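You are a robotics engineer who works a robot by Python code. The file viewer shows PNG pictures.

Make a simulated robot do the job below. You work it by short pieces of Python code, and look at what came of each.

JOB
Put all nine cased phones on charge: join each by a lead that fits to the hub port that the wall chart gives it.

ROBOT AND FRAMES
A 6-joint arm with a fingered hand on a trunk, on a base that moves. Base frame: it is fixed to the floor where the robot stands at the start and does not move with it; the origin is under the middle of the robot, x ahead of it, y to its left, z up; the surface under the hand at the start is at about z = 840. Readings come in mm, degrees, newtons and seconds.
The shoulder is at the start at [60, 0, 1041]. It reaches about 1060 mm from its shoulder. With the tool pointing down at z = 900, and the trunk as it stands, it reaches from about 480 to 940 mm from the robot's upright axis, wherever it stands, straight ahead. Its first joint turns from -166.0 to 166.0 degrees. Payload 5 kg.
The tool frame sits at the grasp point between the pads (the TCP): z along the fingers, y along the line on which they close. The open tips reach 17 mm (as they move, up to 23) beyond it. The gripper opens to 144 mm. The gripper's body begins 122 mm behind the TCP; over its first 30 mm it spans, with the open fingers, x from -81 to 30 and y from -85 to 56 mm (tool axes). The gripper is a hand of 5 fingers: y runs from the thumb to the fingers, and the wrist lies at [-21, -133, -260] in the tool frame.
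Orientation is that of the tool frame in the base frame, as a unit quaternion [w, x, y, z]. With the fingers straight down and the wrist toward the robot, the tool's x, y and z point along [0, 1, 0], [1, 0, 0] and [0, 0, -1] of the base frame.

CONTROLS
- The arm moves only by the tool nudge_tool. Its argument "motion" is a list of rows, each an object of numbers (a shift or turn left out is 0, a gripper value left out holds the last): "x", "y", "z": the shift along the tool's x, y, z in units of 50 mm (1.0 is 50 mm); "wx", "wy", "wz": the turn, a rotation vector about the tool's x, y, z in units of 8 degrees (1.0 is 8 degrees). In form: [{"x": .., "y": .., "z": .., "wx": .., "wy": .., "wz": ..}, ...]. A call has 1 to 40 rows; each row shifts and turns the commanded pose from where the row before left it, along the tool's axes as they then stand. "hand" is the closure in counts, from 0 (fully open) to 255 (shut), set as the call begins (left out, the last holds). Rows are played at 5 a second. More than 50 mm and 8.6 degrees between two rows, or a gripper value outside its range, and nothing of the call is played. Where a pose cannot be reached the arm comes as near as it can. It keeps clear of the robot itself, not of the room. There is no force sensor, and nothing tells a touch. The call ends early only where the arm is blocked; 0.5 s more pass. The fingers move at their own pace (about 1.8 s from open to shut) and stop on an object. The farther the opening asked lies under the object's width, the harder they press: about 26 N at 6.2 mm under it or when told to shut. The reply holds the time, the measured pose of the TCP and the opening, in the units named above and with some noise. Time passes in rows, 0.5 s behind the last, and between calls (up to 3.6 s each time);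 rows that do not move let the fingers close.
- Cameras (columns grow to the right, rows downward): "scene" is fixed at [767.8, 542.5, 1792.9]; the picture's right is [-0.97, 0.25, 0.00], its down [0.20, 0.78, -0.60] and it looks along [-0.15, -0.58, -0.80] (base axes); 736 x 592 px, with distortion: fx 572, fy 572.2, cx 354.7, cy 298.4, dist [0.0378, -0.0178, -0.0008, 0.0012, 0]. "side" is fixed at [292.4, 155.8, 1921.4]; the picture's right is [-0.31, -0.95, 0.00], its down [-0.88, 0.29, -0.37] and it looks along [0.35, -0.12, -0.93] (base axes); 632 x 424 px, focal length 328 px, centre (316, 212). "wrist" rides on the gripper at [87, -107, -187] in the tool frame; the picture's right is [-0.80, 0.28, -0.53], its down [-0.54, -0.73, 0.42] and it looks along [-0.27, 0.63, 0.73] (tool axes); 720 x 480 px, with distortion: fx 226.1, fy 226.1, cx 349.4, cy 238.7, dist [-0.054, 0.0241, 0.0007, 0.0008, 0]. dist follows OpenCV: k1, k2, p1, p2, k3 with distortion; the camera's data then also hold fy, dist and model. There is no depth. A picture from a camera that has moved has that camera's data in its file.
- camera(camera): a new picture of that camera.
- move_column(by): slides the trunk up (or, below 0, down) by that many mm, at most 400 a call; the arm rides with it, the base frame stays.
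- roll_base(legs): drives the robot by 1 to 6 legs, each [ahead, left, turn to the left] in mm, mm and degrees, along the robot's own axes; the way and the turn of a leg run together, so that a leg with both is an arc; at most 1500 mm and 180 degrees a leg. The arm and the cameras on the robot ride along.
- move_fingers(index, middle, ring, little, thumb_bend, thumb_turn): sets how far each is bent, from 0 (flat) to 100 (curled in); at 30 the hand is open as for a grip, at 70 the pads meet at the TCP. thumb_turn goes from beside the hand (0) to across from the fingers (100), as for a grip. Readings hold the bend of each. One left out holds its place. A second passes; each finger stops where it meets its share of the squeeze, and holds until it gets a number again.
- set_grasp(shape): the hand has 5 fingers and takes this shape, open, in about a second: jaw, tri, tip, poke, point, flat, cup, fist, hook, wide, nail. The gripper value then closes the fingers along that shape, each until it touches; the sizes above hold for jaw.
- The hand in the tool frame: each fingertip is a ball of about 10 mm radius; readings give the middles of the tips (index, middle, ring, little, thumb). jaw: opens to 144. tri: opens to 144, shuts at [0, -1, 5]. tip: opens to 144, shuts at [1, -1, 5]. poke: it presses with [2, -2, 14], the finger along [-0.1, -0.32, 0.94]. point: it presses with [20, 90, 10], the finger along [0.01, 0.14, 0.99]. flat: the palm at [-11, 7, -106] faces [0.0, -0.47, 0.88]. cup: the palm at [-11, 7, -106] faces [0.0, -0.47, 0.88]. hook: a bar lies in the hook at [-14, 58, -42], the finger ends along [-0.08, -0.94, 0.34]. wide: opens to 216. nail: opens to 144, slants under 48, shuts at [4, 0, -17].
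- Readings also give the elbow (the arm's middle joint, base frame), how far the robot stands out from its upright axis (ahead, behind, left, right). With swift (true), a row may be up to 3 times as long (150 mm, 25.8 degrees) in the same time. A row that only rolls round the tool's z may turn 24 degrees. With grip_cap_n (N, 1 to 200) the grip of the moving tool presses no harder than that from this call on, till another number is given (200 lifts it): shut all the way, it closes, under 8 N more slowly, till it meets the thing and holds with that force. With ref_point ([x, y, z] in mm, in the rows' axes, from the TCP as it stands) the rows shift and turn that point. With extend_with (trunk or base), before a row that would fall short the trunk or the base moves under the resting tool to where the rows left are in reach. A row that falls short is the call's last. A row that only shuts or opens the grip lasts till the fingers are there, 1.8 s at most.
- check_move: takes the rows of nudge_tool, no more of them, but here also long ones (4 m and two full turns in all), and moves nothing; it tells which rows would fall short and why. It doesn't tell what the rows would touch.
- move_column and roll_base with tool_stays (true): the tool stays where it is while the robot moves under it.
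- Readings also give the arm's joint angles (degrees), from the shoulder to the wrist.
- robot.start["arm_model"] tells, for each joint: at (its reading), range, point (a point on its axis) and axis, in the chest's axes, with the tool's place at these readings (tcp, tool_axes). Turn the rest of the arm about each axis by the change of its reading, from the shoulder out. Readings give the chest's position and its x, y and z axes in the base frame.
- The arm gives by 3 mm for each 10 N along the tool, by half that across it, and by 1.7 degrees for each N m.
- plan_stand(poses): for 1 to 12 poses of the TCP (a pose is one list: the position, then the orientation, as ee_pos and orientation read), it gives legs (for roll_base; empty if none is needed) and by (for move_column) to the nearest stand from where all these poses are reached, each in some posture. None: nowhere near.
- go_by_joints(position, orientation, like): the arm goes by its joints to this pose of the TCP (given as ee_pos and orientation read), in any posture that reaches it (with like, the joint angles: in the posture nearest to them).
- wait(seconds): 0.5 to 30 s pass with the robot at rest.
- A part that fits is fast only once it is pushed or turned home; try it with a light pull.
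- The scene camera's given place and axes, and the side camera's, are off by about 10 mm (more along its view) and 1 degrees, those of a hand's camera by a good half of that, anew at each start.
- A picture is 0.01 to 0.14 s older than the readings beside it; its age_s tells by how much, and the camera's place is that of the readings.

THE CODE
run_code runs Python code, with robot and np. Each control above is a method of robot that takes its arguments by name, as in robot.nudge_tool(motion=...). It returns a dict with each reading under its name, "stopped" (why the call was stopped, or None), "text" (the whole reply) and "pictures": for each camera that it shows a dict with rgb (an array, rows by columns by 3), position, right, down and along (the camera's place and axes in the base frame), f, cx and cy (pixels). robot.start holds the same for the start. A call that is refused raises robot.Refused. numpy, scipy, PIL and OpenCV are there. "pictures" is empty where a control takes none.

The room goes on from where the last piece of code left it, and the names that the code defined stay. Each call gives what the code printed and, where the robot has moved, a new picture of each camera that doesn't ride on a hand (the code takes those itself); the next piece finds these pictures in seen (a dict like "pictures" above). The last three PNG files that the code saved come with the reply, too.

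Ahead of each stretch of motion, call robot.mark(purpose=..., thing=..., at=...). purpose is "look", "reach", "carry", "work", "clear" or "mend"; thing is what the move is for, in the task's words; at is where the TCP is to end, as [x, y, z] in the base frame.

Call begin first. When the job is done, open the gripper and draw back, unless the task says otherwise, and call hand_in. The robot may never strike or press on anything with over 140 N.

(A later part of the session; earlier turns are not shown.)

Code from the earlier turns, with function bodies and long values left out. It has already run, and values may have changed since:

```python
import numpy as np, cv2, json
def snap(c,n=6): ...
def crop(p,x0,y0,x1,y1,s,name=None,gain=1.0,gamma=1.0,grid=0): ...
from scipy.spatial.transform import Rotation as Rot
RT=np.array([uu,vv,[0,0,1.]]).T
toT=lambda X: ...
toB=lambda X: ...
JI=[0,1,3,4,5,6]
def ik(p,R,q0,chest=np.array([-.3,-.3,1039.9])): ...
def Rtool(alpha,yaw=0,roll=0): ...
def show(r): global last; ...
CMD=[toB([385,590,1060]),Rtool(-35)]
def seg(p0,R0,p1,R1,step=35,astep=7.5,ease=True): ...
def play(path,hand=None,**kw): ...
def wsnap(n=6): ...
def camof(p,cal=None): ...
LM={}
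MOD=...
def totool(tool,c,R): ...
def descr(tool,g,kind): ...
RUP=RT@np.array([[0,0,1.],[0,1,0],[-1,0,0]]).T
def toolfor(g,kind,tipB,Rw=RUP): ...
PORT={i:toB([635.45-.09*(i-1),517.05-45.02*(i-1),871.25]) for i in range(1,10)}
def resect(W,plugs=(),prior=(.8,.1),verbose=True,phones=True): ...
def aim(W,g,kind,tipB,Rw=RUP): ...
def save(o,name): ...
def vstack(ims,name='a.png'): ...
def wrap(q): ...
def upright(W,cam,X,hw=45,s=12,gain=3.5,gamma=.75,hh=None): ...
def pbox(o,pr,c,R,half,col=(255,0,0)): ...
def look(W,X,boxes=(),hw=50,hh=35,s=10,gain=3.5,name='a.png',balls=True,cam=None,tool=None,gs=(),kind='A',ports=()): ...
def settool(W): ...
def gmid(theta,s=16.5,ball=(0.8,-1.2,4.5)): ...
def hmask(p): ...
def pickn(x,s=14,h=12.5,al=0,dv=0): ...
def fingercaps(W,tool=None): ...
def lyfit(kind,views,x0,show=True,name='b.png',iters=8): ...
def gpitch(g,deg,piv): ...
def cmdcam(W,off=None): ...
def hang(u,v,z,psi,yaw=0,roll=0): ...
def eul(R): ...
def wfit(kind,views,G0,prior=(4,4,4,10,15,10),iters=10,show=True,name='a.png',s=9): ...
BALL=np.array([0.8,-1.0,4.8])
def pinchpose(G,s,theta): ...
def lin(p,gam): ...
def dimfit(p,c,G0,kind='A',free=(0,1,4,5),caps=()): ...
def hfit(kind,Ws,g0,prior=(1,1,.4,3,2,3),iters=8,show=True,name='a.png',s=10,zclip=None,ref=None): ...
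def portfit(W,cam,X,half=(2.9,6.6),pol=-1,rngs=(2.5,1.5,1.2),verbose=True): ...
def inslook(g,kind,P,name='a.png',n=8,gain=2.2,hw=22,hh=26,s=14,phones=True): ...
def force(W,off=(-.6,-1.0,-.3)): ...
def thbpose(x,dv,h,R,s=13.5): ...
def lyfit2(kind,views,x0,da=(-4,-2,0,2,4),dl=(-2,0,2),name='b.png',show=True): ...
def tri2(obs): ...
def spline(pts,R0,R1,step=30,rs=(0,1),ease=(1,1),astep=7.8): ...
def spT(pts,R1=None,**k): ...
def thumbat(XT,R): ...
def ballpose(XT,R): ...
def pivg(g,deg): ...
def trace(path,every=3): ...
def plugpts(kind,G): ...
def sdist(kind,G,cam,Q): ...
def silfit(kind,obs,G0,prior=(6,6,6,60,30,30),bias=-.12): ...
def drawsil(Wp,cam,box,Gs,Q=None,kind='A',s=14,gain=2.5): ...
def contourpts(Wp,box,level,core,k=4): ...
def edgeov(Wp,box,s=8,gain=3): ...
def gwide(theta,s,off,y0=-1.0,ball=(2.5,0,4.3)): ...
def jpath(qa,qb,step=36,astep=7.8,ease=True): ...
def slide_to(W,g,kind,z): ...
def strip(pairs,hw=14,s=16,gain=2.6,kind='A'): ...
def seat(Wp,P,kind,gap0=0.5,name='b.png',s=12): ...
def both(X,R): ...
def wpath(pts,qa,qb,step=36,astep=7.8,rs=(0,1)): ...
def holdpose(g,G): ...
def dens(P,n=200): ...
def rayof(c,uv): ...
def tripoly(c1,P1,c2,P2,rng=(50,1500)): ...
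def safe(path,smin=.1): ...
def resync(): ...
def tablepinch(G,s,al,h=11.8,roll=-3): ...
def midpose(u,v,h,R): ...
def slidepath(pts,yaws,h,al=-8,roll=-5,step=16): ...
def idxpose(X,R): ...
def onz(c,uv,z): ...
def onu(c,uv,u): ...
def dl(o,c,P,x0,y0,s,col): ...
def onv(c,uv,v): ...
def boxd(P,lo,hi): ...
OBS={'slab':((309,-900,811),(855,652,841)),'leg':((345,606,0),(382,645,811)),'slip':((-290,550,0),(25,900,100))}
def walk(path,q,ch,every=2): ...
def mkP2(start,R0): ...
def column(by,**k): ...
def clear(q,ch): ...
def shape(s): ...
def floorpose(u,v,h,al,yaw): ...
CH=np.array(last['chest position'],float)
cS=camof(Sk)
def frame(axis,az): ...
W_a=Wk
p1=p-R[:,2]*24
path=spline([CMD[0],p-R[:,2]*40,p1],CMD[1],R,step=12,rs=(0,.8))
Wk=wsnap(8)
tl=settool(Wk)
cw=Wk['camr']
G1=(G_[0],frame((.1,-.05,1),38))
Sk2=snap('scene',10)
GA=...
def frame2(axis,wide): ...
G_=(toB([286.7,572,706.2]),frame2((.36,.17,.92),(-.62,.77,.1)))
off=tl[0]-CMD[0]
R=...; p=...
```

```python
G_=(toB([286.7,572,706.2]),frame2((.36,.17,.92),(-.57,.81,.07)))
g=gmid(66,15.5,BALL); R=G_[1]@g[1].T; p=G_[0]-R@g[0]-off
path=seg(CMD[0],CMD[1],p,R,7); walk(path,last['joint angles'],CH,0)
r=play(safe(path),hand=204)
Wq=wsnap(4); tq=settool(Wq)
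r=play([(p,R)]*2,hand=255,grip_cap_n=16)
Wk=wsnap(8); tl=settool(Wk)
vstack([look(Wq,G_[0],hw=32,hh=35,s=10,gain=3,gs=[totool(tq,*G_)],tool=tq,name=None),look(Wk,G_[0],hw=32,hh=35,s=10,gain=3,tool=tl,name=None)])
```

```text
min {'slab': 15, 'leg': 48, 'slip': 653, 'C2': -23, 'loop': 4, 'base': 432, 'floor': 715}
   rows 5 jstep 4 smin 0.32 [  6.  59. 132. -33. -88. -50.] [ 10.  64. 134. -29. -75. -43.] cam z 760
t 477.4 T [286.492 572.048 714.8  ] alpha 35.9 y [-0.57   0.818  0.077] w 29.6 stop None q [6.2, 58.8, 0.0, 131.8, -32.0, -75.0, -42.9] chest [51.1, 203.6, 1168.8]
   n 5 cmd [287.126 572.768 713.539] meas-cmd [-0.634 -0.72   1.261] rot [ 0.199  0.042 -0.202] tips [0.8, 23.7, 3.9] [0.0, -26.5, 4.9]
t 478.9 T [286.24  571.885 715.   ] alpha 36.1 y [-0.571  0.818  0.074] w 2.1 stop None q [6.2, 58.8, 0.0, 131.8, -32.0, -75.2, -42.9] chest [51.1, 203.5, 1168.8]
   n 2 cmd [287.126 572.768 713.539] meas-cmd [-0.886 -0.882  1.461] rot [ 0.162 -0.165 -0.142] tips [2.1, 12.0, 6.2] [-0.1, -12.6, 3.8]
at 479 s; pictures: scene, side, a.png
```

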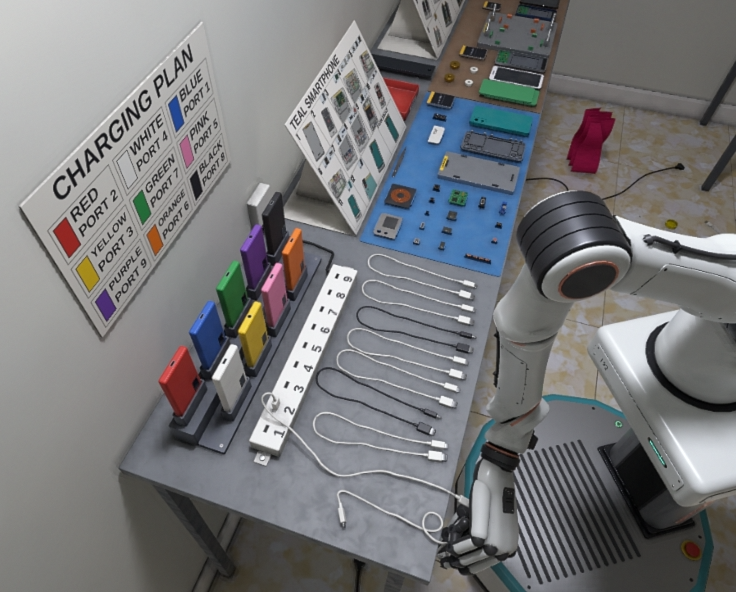

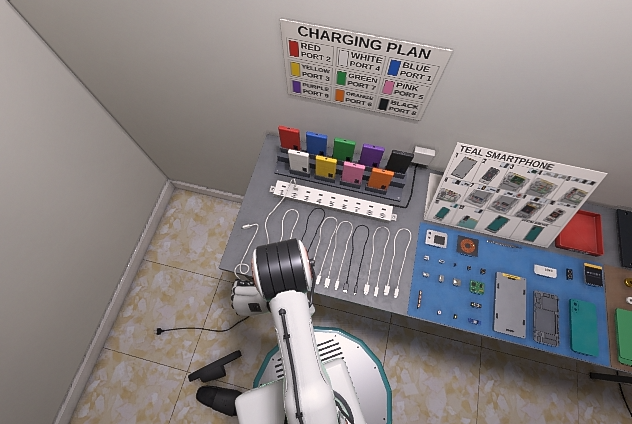

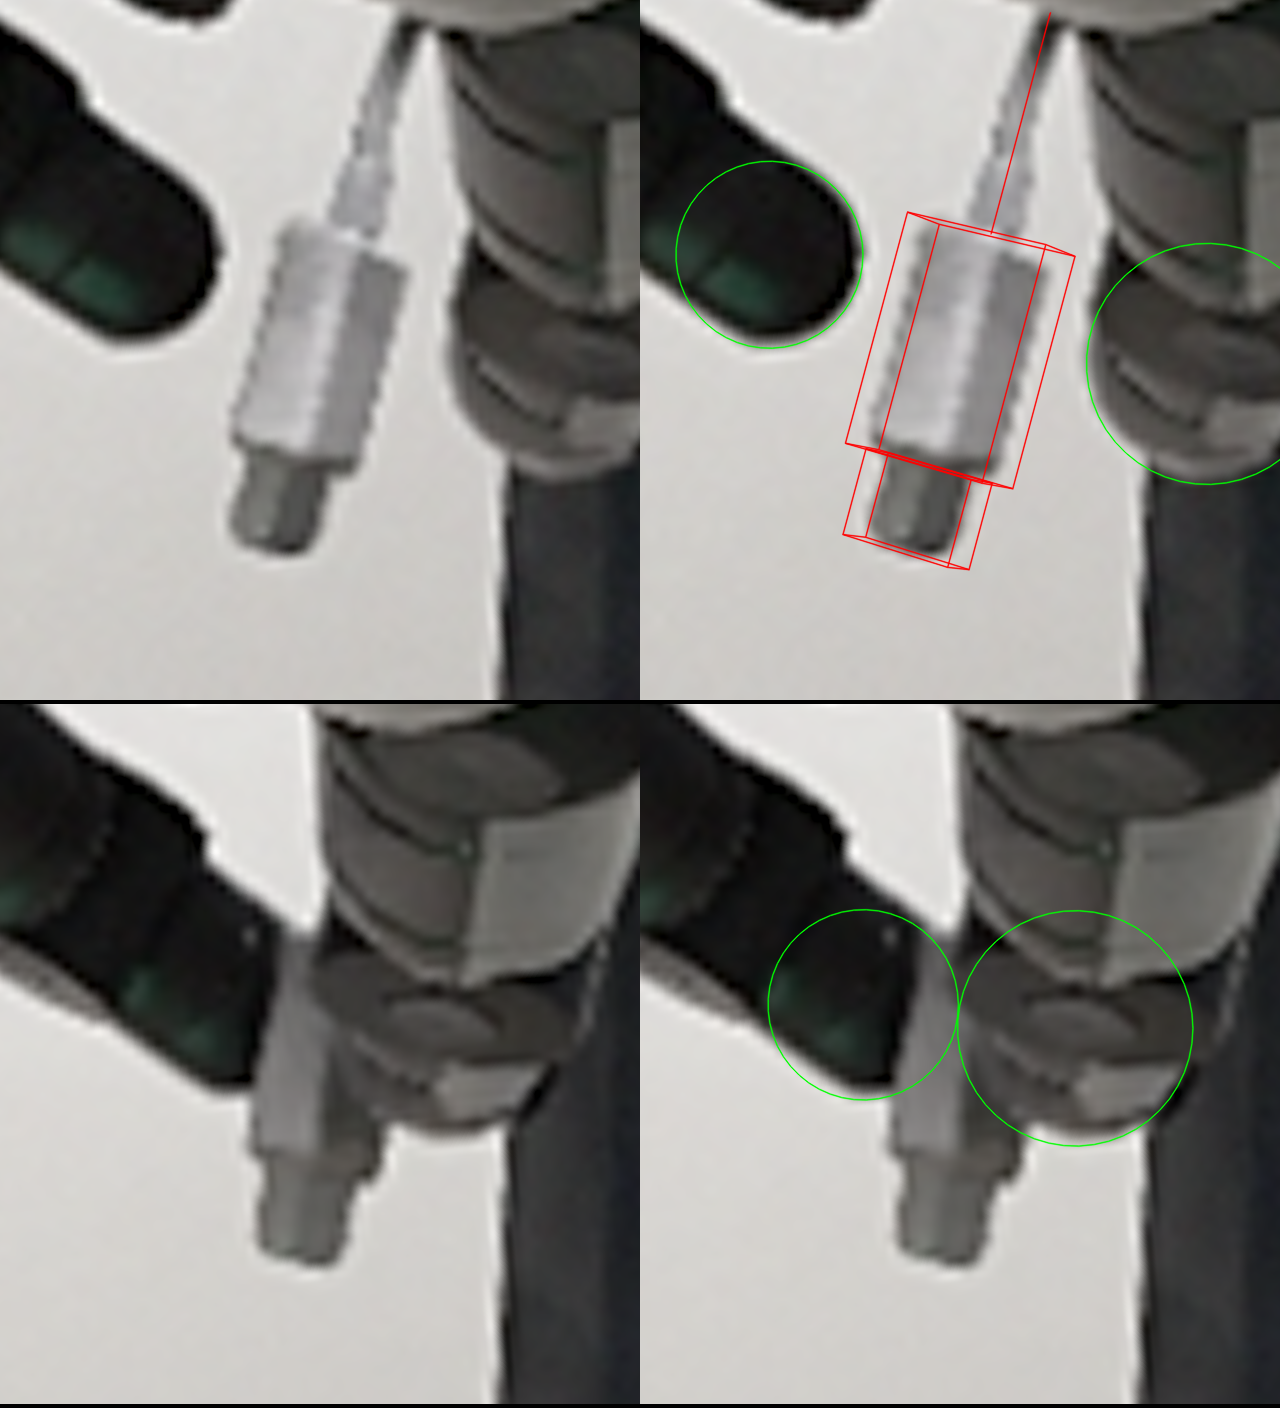

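```python
RX90=Rot.from_euler('x',90,degrees=True).as_matrix()
g0=gmid(66,15.5,BALL); g0=(g0[0],g0[1]@RX90)
gA1=hfit('A',[Wk],g0,prior=(2,2,.5,6,10,4),s=12)
print(np.degrees(np.arctan2(-gA1[1][0,0],-gA1[1][2,0])))
print(RUP.T@RT)
RUP2=RUP@np.diag([1,-1,-1])
for Rw in (RUP,RUP2):
    p,R=toolfor(gA1,'A',PORT[1]+[0,0,8],Rw); print(toT(p),toT(R[:,2]).round(2),toT(R[:,1]).round(2))
    for dz in (0,-68,-150):
        q,e,s=ik(p,R,np.array([-10,70,0,50,140,-95,-100.]),CH+[0,0,dz]); print('  ',dz,q[JI].round(),e,s)
```

```text
hfit d [ -0.328  -2.297   0.352 -15.98   -0.5    -0.6  ] cost 2.21 tip [22.531 -1.142 16.781] balls [  1.9   5.2 -12.4] [ 5.1 -0.3 11.6]
66.52333904556524
[[ 0.  0.  1.]
 [-0.  1.  0.]
 [-1.  0.  0.]]
[635.046 523.608 906.588] [ 0.25 -0.88 -0.4 ] [ 0.96  0.28 -0.01]
   0 [ -13.   65.   68.  122.  -84. -102.] 2.2875901362184168e-05 0.3070212149862778
   -68 [ -13.   58.   71.  124.  -84. -106.] 4.8301153656575105e-05 0.320330778822402
   -150 [ -13.   50.   72.  127.  -86. -112.] 1.595583677643026e-07 0.3255960507892673
[635.854 510.492 906.588] [-0.25  0.88 -0.4 ] [-0.96 -0.28 -0.01]
   0 [  16.   92.    3.  217. -161.  -41.] 1.7245082481262808 0.012383458562285562
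   -68 [  15.   89.    3.  215. -164.  -42.] 1.786767477469971 0.008886930052271652
   -150 [  14.   85.    3.  212. -166.  -46.] 1.8750762290344627 0.009385014850095774
at 479 s; pictures: a.png
```

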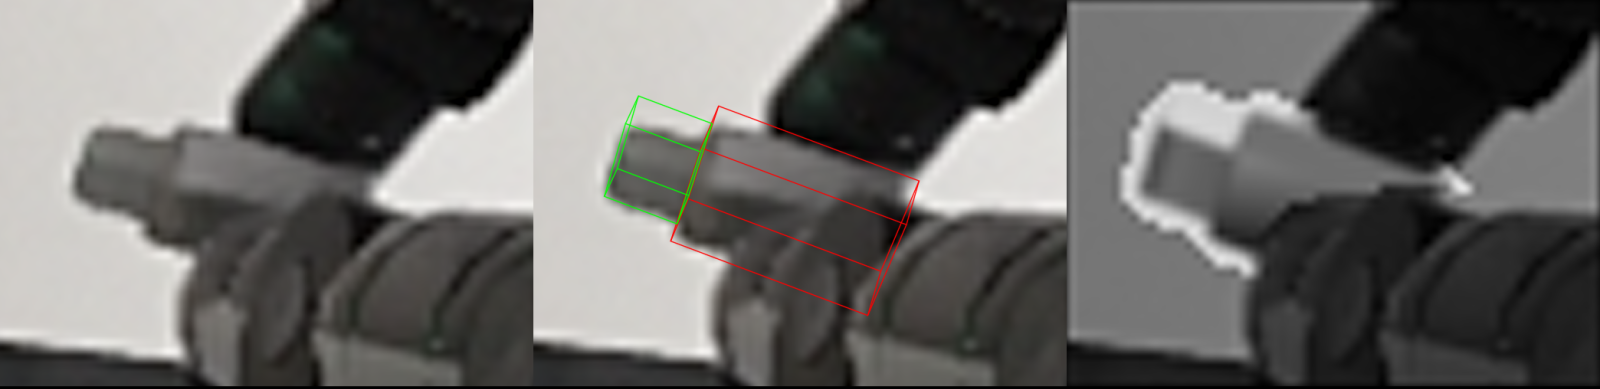

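```python
for tw in (4,10):
    g1=(g0[0],g0[1]@Rot.from_euler('x',tw,degrees=True).as_matrix())
    gA1=hfit('A',[Wk],g1,prior=(1,1,.5,3,5,4),s=12,iters=10)
    print(np.degrees(np.arctan2(-gA1[1][0,0],-gA1[1][2,0])),gA1[1].round(2))
gq=wfit('A',[(Wq,Wq['camr']),(W_a,W_a['camr'])],(G_[0],frame2((.36,.17,.92),(.66,.66,-.35))),prior=(2,2,2,6,6,6),iters=10,s=12,name='b.png'); print(totool(tq,*gq))
```

```text
hfit d [-0.264 -0.613  0.461 -2.557  8.234 -2.509] cost 1.82 tip [23.168 -4.449 14.621] balls [  3.9  -0.3 -13. ] [ 3.3  1.6 11.7]
68.13055953951364 [[-0.92  0.37 -0.14]
 [ 0.15 -0.02 -0.99]
 [-0.37 -0.93 -0.03]]
hfit d [-0.27  -0.607  0.43  -7.606  8.314 -2.864] cost 2.00 tip [23.128 -4.431 14.702] balls [  4.   -0.5 -12.9] [ 3.2  1.9 11.8]
67.96363879728385 [[-0.92  0.37 -0.15]
 [ 0.15 -0.04 -0.99]
 [-0.37 -0.93 -0.02]]
wfit A c [285.526 568.929 707.228] psi,yaw,roll [ 61.524  33.441 -86.606] cost 3.40 sd [0.025 0.084 0.03  0.16  0.113 0.193]
(array([ 6.037, -2.733,  3.132]), array([[-0.948, -0.316,  0.052],
       [ 0.055, -0.   ,  0.999],
       [-0.315,  0.949,  0.018]]))
at 479 s; pictures: a.png, b.png
```

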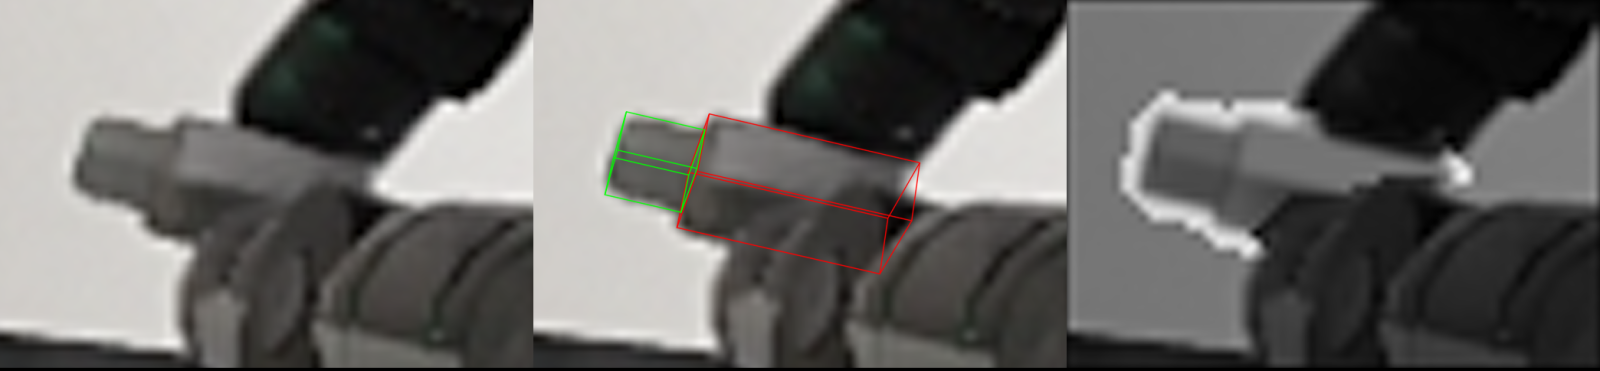

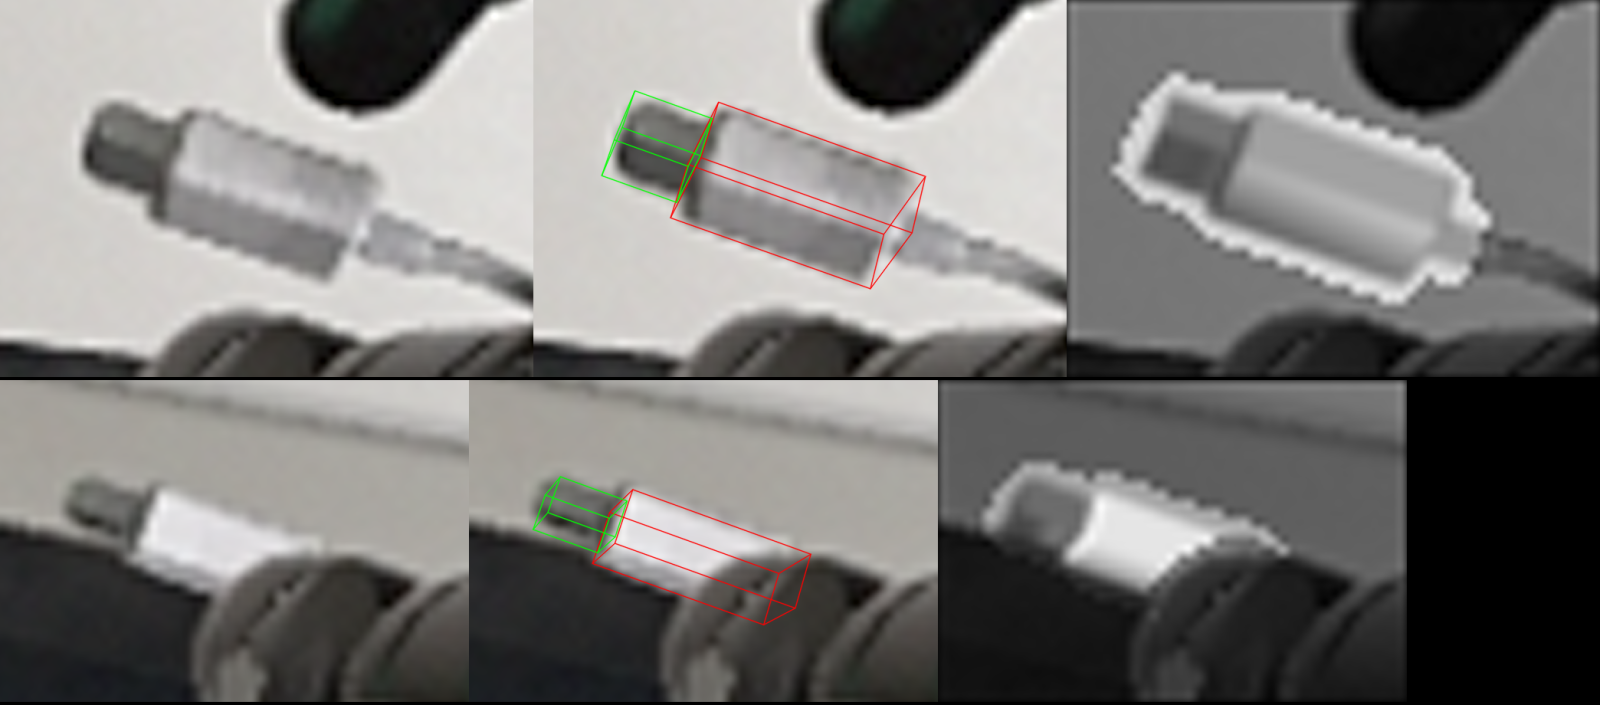

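```python
gA1=hfit('A',[Wk],(g0[0],g0[1]@Rot.from_euler('x',4,degrees=True).as_matrix()),prior=(1,1,.5,3,5,4),show=False,iters=10)
pH,RH=toolfor(gA1,'A',PORT[1]+[0,0,10]); qa=np.array(last['joint angles'],float)
qb,e,s=ik(pH,RH,np.array([-10,70,0,50,140,-95,-100.]),CH); print(toT(pH),qb[JI].round(),s)
OBS['hub']=((600,100,841),(651,560,871)); OBS['ph']=((690,110,841),(790,565,1030)); OBS['wall']=((855,-900,0),(900,1200,2000))
qa,e,s=ik(CMD[0],CMD[1],qa,CH)
path=wpath([CMD[0]]+[toB(v) for v in [(245,600,745),(235,665,850),(310,660,960),(480,590,985),(600,535,950)]]+[pH],qa,qb,step=40,rs=(.15,.9))
print(len(path)); walk(path,last['joint angles'],CH,3)
```

```text
hfit d [-0.264 -0.613  0.461 -2.557  8.234 -2.509] cost 1.82 tip [23.168 -4.449 14.621] balls [  3.9  -0.3 -13. ] [ 3.3  1.6 11.7]
[636.053 521.977 908.557] [ -13.   83.   36.  139. -109.  -95.] 0.1526830062849209
   [287. 573. 714.] [  7.  59. 132. -33. -74. -43.] zmin 697 umax 341
   [273. 580. 722.] [  5.  57. 133. -33. -74. -43.] zmin 705 umax 329
   [257. 589. 733.] [  3.  55. 135. -33. -74. -43.] zmin 716 umax 316
   [243. 603. 748.] [  0.  53. 136. -33. -74. -43.] zmin 731 umax 305
   [233. 621. 772.] [ -4.  49. 139. -30. -75. -44.] zmin 752 umax 297
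   [229. 642. 802.] [-10.  45. 142. -19. -77. -47.] zmin 776 umax 291
   [232. 661. 838.] [-17.  40. 145.  -6. -80. -51.] zmin 806 umax 291
   [244. 671. 876.] [-23.  36. 147.   7. -82. -55.] zmin 839 umax 297
   [264. 672. 914.] [-27.  33. 148.  20. -85. -59.] zmin 872 umax 308
   [292. 666. 947.] [-31.  31. 148.  34. -88. -63.] zmin 900 umax 324
   [328. 654. 970.] [-33.  31. 145.  47. -91. -67.] zmin 904 umax 344
   [369. 638. 983.] [-34.  35. 140.  61. -93. -71.] zmin 900 umax 379
   [413. 619. 988.] [-33.  40. 131.  74. -96. -75.] zmin 888 umax 437
   [458. 600. 987.] [-32.  46. 119.  88. -99. -80.] zmin 873 umax 503
   [500. 581. 983.] [ -29.   52.  105.  101. -101.  -83.] zmin 862 umax 564
   [538. 563. 976.] [ -25.   59.   89.  113. -104.  -87.] zmin 860 umax 617
   [570. 548. 966.] [ -21.   65.   72.  125. -106.  -91.] zmin 870 umax 658
   [595. 537. 954.] [ -17.   71.   56.  135. -109.  -94.] zmin 890 umax 687
   [613. 530. 939.] [ -15.   76.   47.  139. -109.  -95.] zmin 889 umax 706
   [626. 525. 923.] [ -14.   80.   41.  139. -109.  -95.] zmin 876 umax 720
   [636. 522. 909.] [ -13.   83.   36.  139. -109.  -95.] zmin 864 umax 731
40
   0 [280. 576. 717.] [  6.  58. 132. -33. -74. -43.] e0.00 s0.33 st1 {'slab': 20, 'leg': 52, 'C2': -15, 'loop': 11}
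   3 [257. 589. 733.] [  3.  55. 135. -33. -74. -43.] e0.00 s0.33 st1 {'slab': 37, 'leg': 71, 'C2': -9, 'loop': 29}
   6 [237. 611. 759.] [ -1.  51. 137. -33. -74. -43.] e0.00 s0.33 st2 {'slab': 44, 'leg': 83, 'C2': 6, 'loop': 22}
   9 [229. 642. 802.] [-10.  45. 142. -19. -77. -47.] e0.00 s0.31 st6 {'slab': 57, 'leg': 89, 'C2': 36, 'loop': 33}
   12 [237. 667. 857.] [-20.  38. 146.   0. -81. -53.] e0.00 s0.29 st6 {'slab': 61, 'leg': 101, 'C2': 71, 'loop': 36}
   15 [264. 672. 914.] [-27.  33. 148.  20. -85. -59.] e0.00 s0.27 st7 {'slab': 74, 'leg': 117, 'C2': 104, 'loop': 64}
   18 [309. 660. 960.] [-32.  31. 147.  40. -89. -65.] e0.00 s0.28 st7 {'slab': 104, 'C2': 112, 'loop': 99}
   21 [369. 638. 983.] [-34.  35. 140.  61. -93. -71.] e0.00 s0.31 st7 {'slab': 119, 'C2': 88, 'loop': 102}
   24 [435. 610. 988.] [-33.  43. 126.  81. -98. -78.] e0.00 s0.37 st7 {'slab': 77, 'C2': 56, 'loop': 50}
   27 [500. 581. 983.] [ -29.   52.  105.  101. -101.  -83.] e0.00 s0.44 st7 {'slab': 18, 'leg': 59, 'C2': 84, 'loop': 7}
   30 [554. 555. 972.] [ -23.   62.   81.  119. -105.  -89.] e0.00 s0.39 st8 {'slab': 30, 'leg': 59, 'loop': 60, 'hub': 93, 'ph': 103}
   33 [595. 537. 954.] [ -17.   71.   56.  135. -109.  -94.] e0.00 s0.27 st8 {'slab': 76, 'hub': 68, 'ph': 42}
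   36 [620. 527. 931.] [ -14.   78.   44.  139. -109.  -95.] e0.00 s0.20 st3 {'slab': 72, 'hub': 45, 'ph': 9}
   39 [636. 522. 909.] [ -13.   83.   36.  139. -109.  -95.] e0.00 s0.15 st3 {'slab': 53, 'hub': 23, 'ph': -5}
  min {'slab': 14, 'leg': 46, 'slip': 654, 'C2': -15, 'loop': 7, 'hub': 23, 'ph': -5, 'wall': 151, 'base': 445, 'floor': 719}
at 479 s; pictures: none, as the robot has not moved
```

```python
OBS['ph']=((700,110,841),(790,515,1000)); OBS['ph2']=((755,110,841),(790,565,1030))
import io,contextlib
def quiet(f,*a,**k):
    with contextlib.redirect_stdout(io.StringIO()): return f(*a,**k)
path=quiet(wpath,[CMD[0]]+[toB(v) for v in [(245,612,745),(245,690,855),(335,680,985),(490,600,1020),(603,538,970)]]+[pH],qa,qb,step=46,rs=(.15,.9))
print(len(path)); walk(path,last['joint angles'],CH,0); safe(path)
print(max(np.linalg.norm(a[0]-b[0]) for a,b in zip(path,path[1:])),max(np.degrees(Rot.from_matrix(a[1].T@b[1]).magnitude()) for a,b in zip(path,path[1:])))
```

```text
40
  min {'slab': 20, 'leg': 52, 'slip': 653, 'C2': -15, 'loop': 11, 'hub': 23, 'ph': 28, 'wall': 151, 'ph2': 52, 'base': 446, 'floor': 718}
   rows 40 jstep 8 smin 0.15 [ -33.   31.   35.  -33. -109.  -95.] [  5.  84. 144. 139. -75. -43.] cam z 786
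24.831153249969454 7.779214602256896
at 479 s; pictures: none, as the robot has not moved
```

```python
robot.mark(purpose='carry',thing='lead 1, hub plug to port 1',at=list(pH))
r=play(path,hand=255,grip_cap_n=22)
Wk=wsnap(8); resect(Wk); Sk=snap('scene',6)
gA1b=hfit('A',[Wk],gA1,prior=(1,1,.5,3,5,4),s=12,iters=10); descr(Wk['tool'],gA1b,'A'); print('port',toT(PORT[1]))
look(Wk,PORT[1]+[0,0,15],hw=35,hh=35,s=10,gain=2.6,gs=[gA1b],tool=Wk['tool'],cam=Wk['camr'],ports=[PORT[1]],name='b.png');
```

```text
t 487.5 T [632.982 521.848 908.5  ] alpha 4.6 y [ 0.99  -0.024  0.14 ] w 0.0 stop None q [-13.2, 82.8, 0.0, 36.6, 139.0, -109.0, -94.7] chest [51.8, 203.9, 1168.7]
   n 40 cmd [636.053 521.977 908.557] meas-cmd [-3.071 -0.129 -0.057] rot [ 0.174  0.302 -0.098] tips [3.2, 9.7, 7.1] [-2.0, -13.3, 4.6]
resect n 0 3 cost 1/19 d [-0.165  0.642  0.694 -0.002 -0.011  0.015] tool [633.688 520.788 909.271] -cmd [-2.365 -1.189  0.714] rot [ 0.135  0.271 -0.293]
hfit d [ 0.09  -1.054  0.482  0.642  3.886  3.074] cost 1.42 tip [21.937 -6.247 16.524] balls [  2.9   0.1 -11.2] [ 3.8  1.2 12.5]
   centre [632.543 514.827 902.944] tip [631.03  513.757 882.127] axis [ 7.2  5.1 99.6] wide [-0.8 99.9 -5.1]
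port [635.45 517.05 871.25]
at 488 s; pictures: scene, side, a.png, b.png
```

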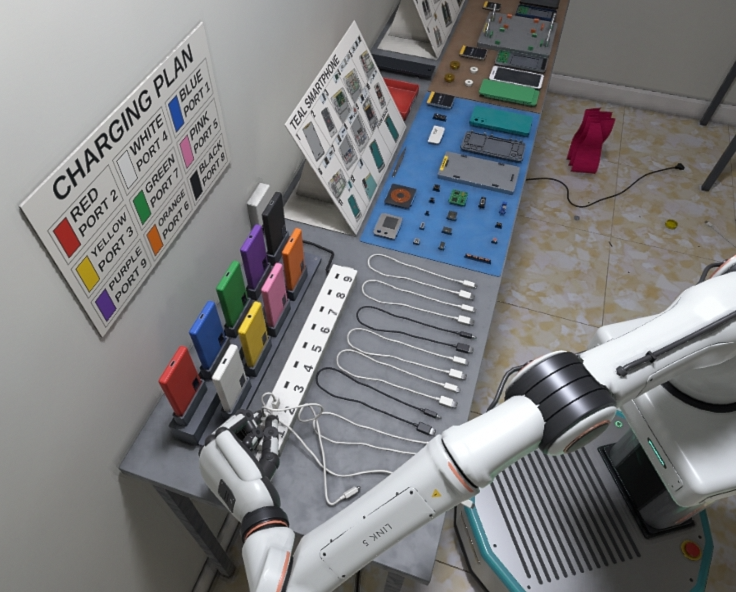

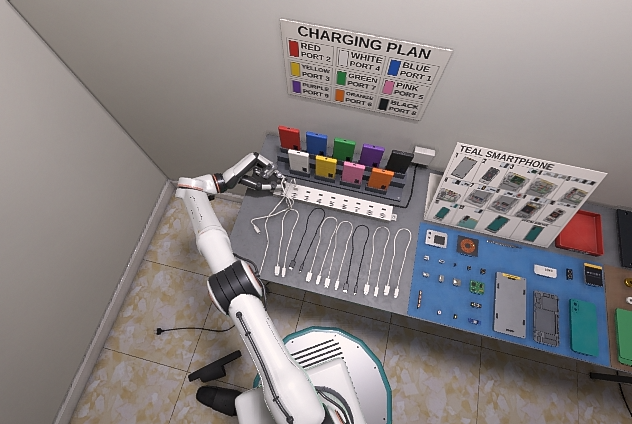

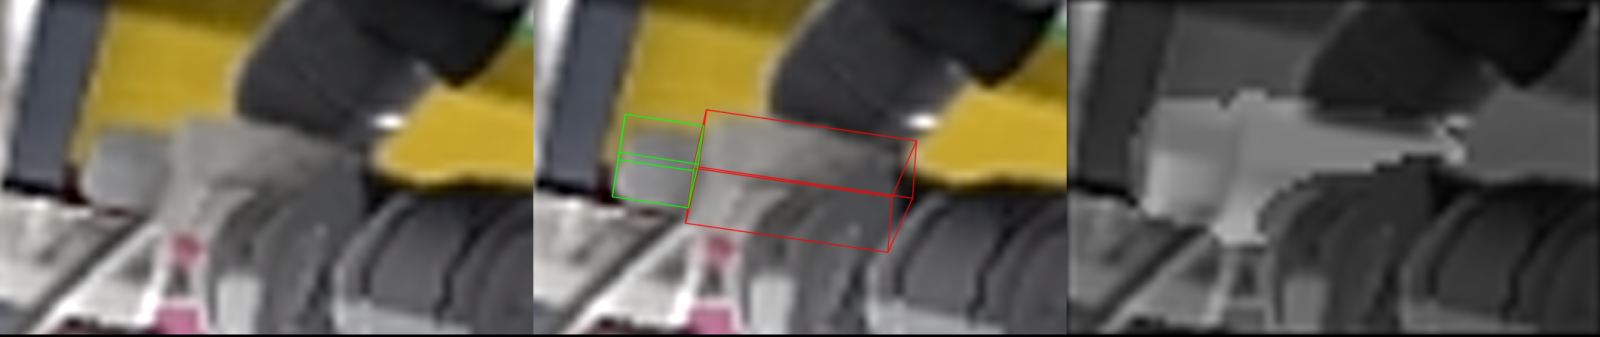

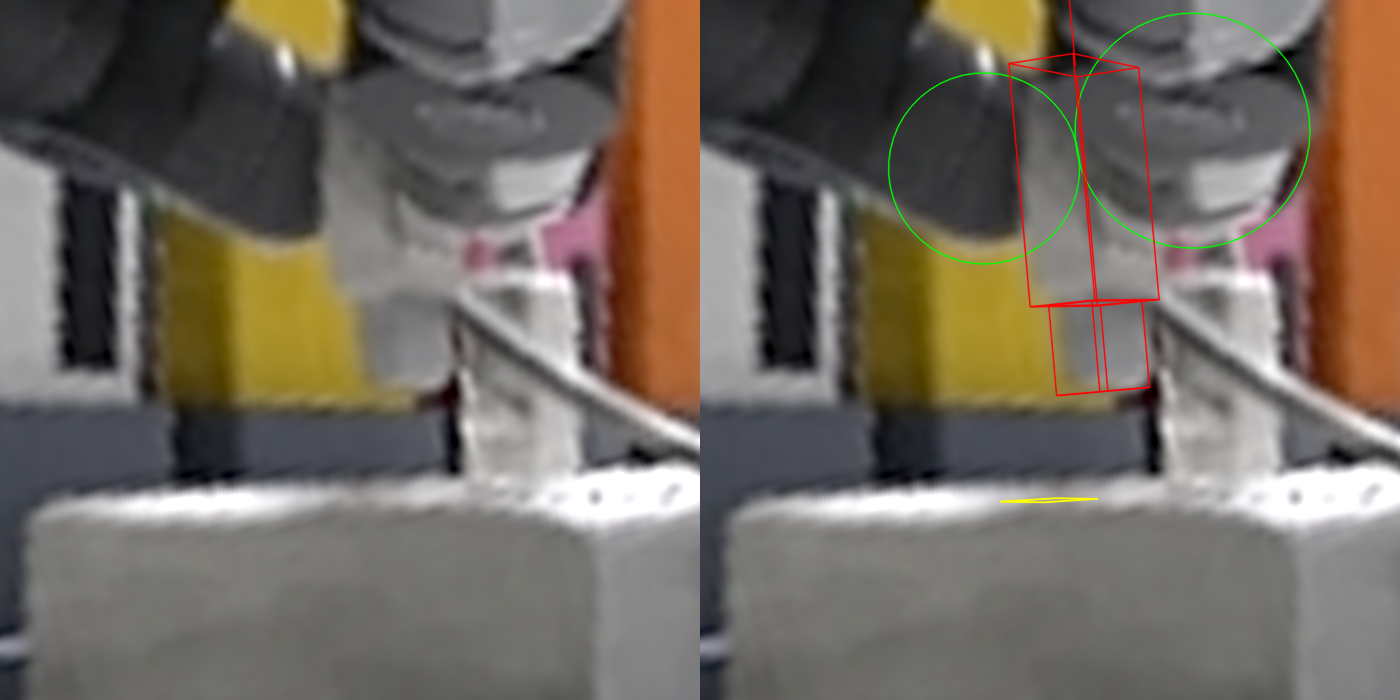

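```python
Sk=snap('scene',10); Dk=snap('side',10); cS=camof(Sk); cD=camof(Dk)
o=crop(Sk,235,385,335,475,9,gain=1.0); 
def ovl(o,cam,x0,y0,s,G=None,kind='A',P=None):
    pr=lambda Q:(cam.proj(np.atleast_2d(Q))-[x0,y0]+.5)*s-.5
    m=MOD[kind]
    if G is not None: pbox(o,pr,G[0],G[1],m[:3],(255,0,0)); pbox(o,pr,G[0]-G[1][:,0]*(m[0]+m[4]/2),G[1],np.array([m[4]/2,m[5],m[6]]),(0,255,0))
    if P is not None: pbox(o,pr,P,RT,np.array([m[6],m[5],0]),(255,255,0))
    return o
tl=Wk['tool']; Gw=(tl[0]+tl[1]@gA1b[0],tl[1]@gA1b[1])
vstack([np.hstack([crop(Sk,245,400,295,455,14),ovl(crop(Sk,245,400,295,455,14),cS,245,400,14,Gw,P=PORT[1])]),np.hstack([crop(Dk,268,175,298,200,23),ovl(crop(Dk,268,175,298,200,23),cD,268,175,23,Gw,P=PORT[1])])],'a.png')
o,pr,sc=upright(Wk,Wk['camr'],PORT[1]+[0,0,15],hw=130,hh=80,s=6,gain=2.4); save(o,'b.png')
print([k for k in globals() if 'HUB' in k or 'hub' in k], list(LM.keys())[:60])
```

```text
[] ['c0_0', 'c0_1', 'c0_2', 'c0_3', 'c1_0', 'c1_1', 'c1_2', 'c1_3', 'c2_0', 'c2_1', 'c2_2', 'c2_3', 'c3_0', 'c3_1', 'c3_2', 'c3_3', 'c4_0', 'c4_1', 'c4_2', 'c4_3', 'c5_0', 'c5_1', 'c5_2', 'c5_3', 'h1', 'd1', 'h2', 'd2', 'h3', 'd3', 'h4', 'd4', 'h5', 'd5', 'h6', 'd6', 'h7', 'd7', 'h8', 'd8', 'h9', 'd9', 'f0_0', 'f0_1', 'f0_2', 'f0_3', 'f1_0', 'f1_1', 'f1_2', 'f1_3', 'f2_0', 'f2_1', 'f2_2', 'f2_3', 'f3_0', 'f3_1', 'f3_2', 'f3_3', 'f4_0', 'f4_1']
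at 488 s; pictures: a.png, b.png
```

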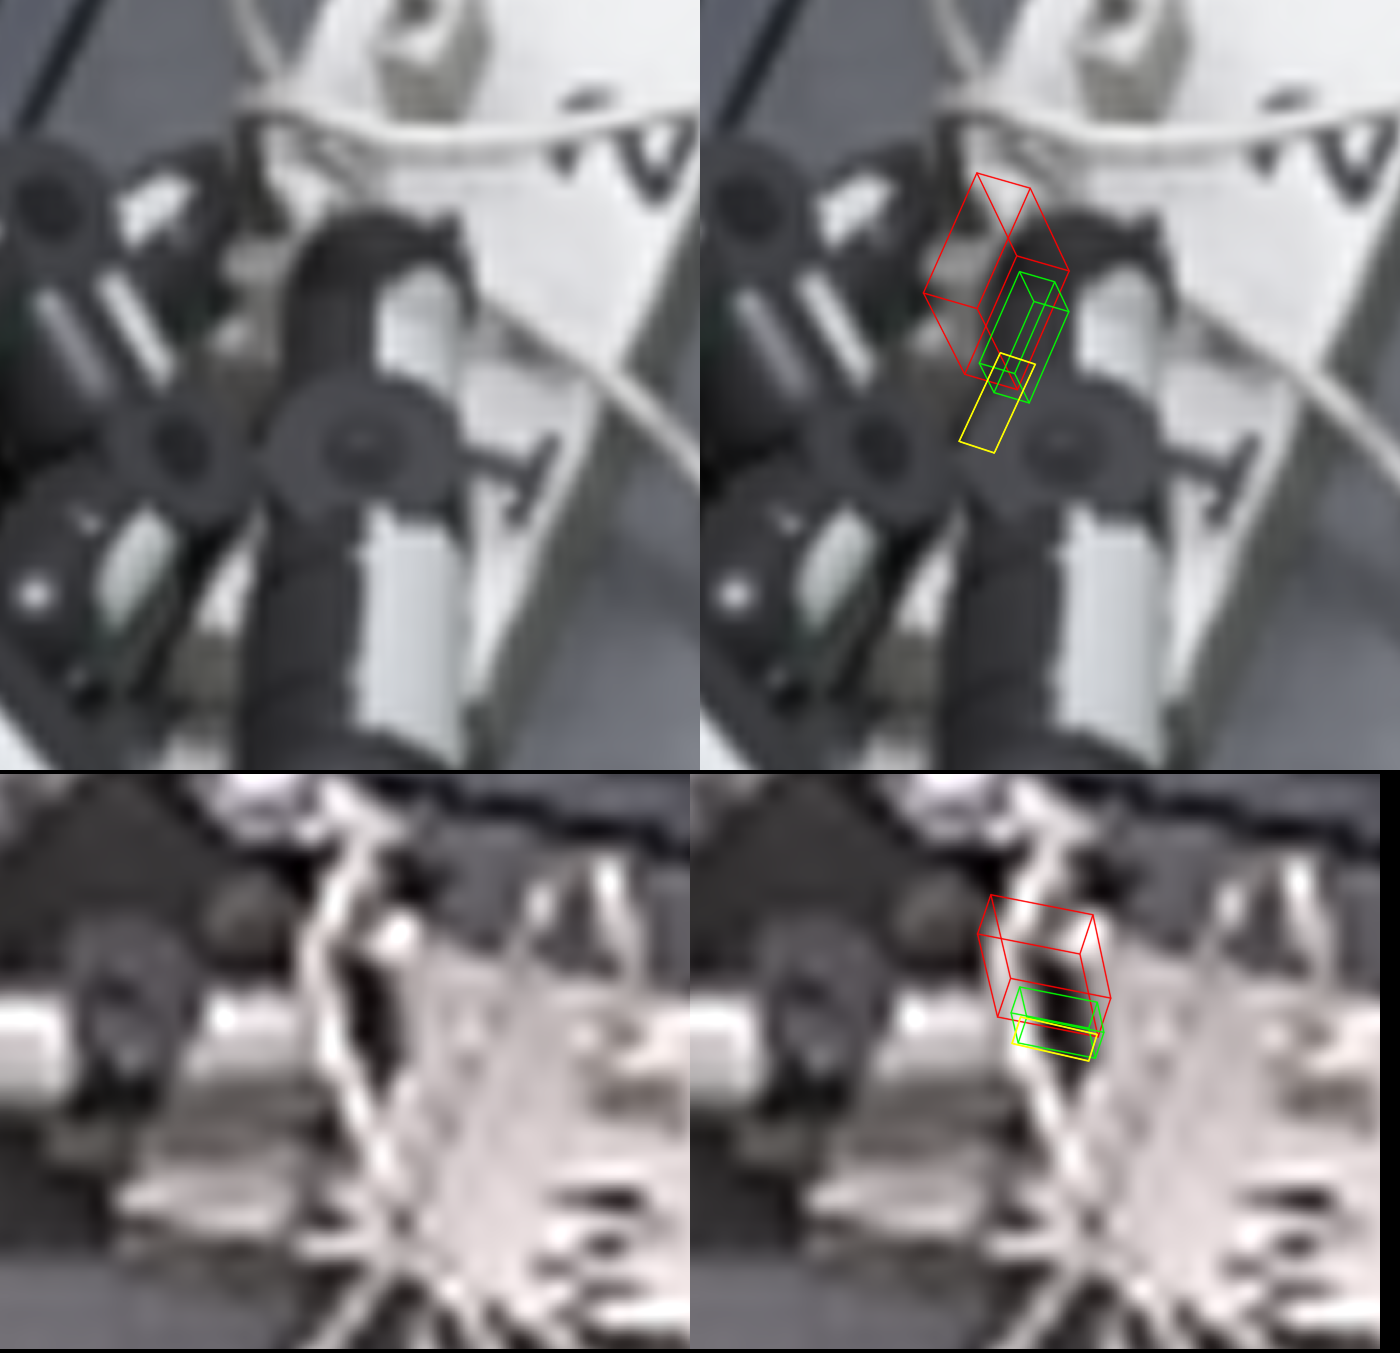

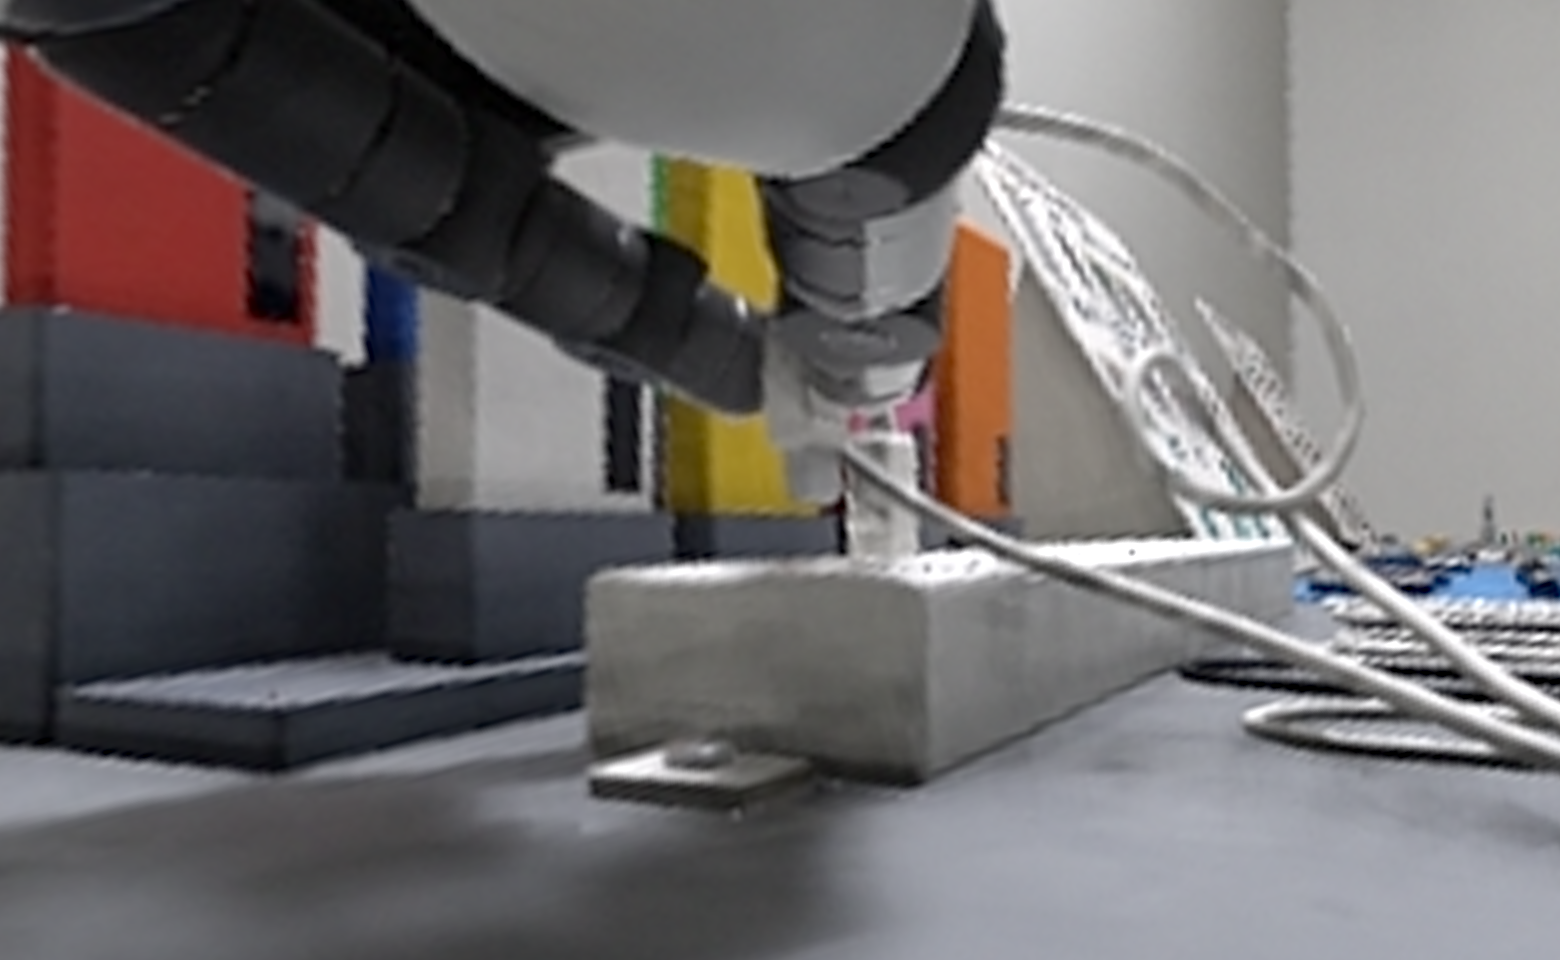

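```python
def refplug(W,P,kind='A',gap=.5,hw=20,s=16,gain=2.4,name=None):
    c=W['camr']; m=MOD[kind]; o,pr,sc=upright(W,c,P+[0,0,12],hw=hw,hh=hw,s=s,gain=gain); o0=o.copy()
    pbox(o,pr,P+[0,0,m[0]+gap],RUP,m[:3],(255,0,0)); im=np.hstack([o0,o])
    if name: save(im,name)
    return im
refplug(Wk,PORT[2],name='a.png'); print(toT(PORT[2]),toT(Wk['camr'].pos))
o,pr,sc=upright(Wk,Wk['camr'],toB([625,550,856]),hw=45,hh=28,s=16,gain=2.4)
pbox(o,pr,toB([625.5,337,856.1]),RT,np.array([25.5,213,15.1]),(255,0,0)); save(o,'b.png')
```

```text
[635.36 472.03 871.25] [530.862 730.172 878.521]
at 488 s; pictures: a.png, b.png
```

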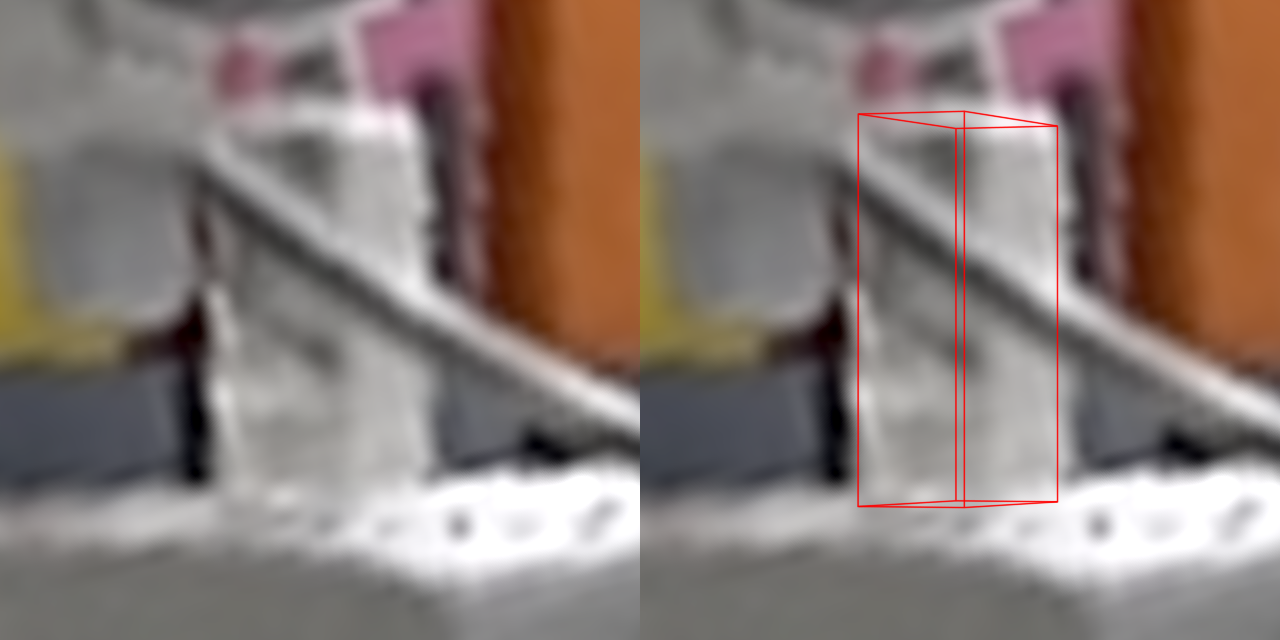

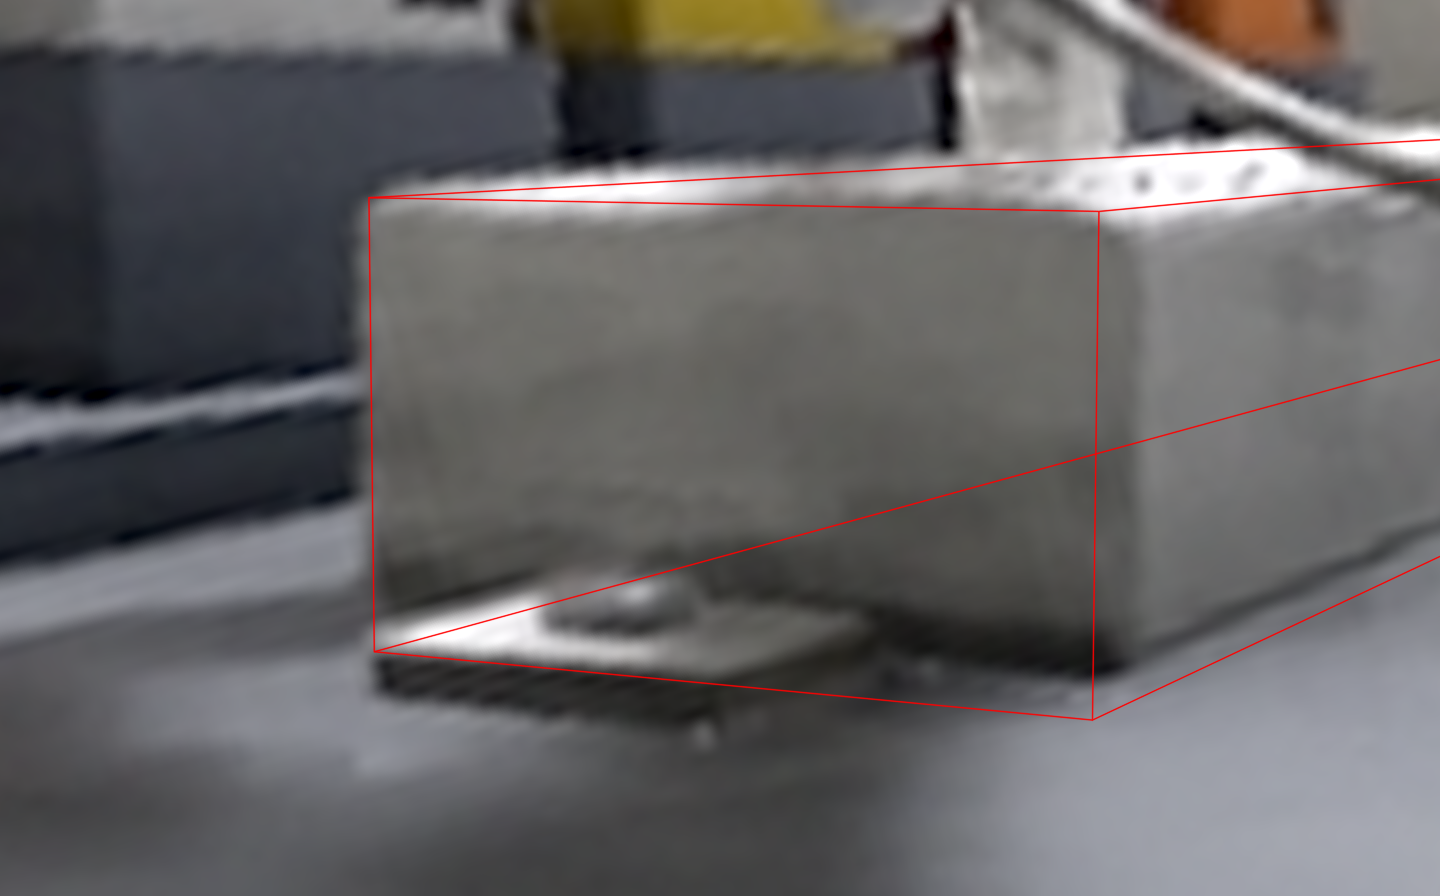

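```python
gA1=gA1b
p,R=aim(Wk,gA1,'A',PORT[1]+[0,0,3]); 
r=play(safe(seg(CMD[0],CMD[1],p,R,5)),hand=255)
Wk=wsnap(10); resect(Wk,prior=(.5,.1))
gA1b=hfit('A',[Wk],gA1,prior=(.7,.7,.4,3,3,3),s=12,iters=10); descr(Wk['tool'],gA1b,'A'); print('port',toT(PORT[1]))
vstack([look(Wk,PORT[1]+[0,0,12],hw=22,hh=22,s=14,gain=2.6,gs=[gA1b],tool=Wk['tool'],cam=Wk['camr'],ports=[PORT[1]],name=None),refplug(Wk,PORT[2],s=14,hw=22)],'b.png')
```

```text
rows 3 jstep 2 smin 0.16 [ -13.   83.   36.  138. -109.  -93.] [ -13.   83.   37.  138. -108.  -89.] cam z 878
t 488.6 T [638.515 524.711 901.5  ] alpha 8.1 y [ 0.975 -0.035  0.217] w 0.0 stop None q [-13.3, 82.7, 0.0, 37.9, 137.4, -108.1, -88.9] chest [51.8, 203.9, 1168.7]
   n 3 cmd [638.524 523.861 901.126] meas-cmd [-0.01   0.85   0.374] rot [-0.122 -0.127  0.124] tips [3.2, 9.7, 7.1] [-2.0, -13.3, 4.6]
resect n 0 3 cost 3/19 d [-0.088  1.025  0.208 -0.161 -0.026  0.023] tool [637.468 523.66  901.962] -cmd [-1.056 -0.201  0.835] rot [-0.095  0.009  0.013]
hfit d [-0.131 -0.183  0.169 -1.539 -0.067 -0.012] cost 1.70 tip [21.949 -6.408 16.733] balls [  3.1   0.6 -11.4] [ 3.9  1.  12.3]
   centre [636.652 517.821 895.162] tip [636.777 517.734 874.263] axis [ -0.6   0.4 100. ] wide [  2.2 100.   -0.4]
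port [635.45 517.05 871.25]
at 489 s; pictures: scene, side, a.png, b.png
```

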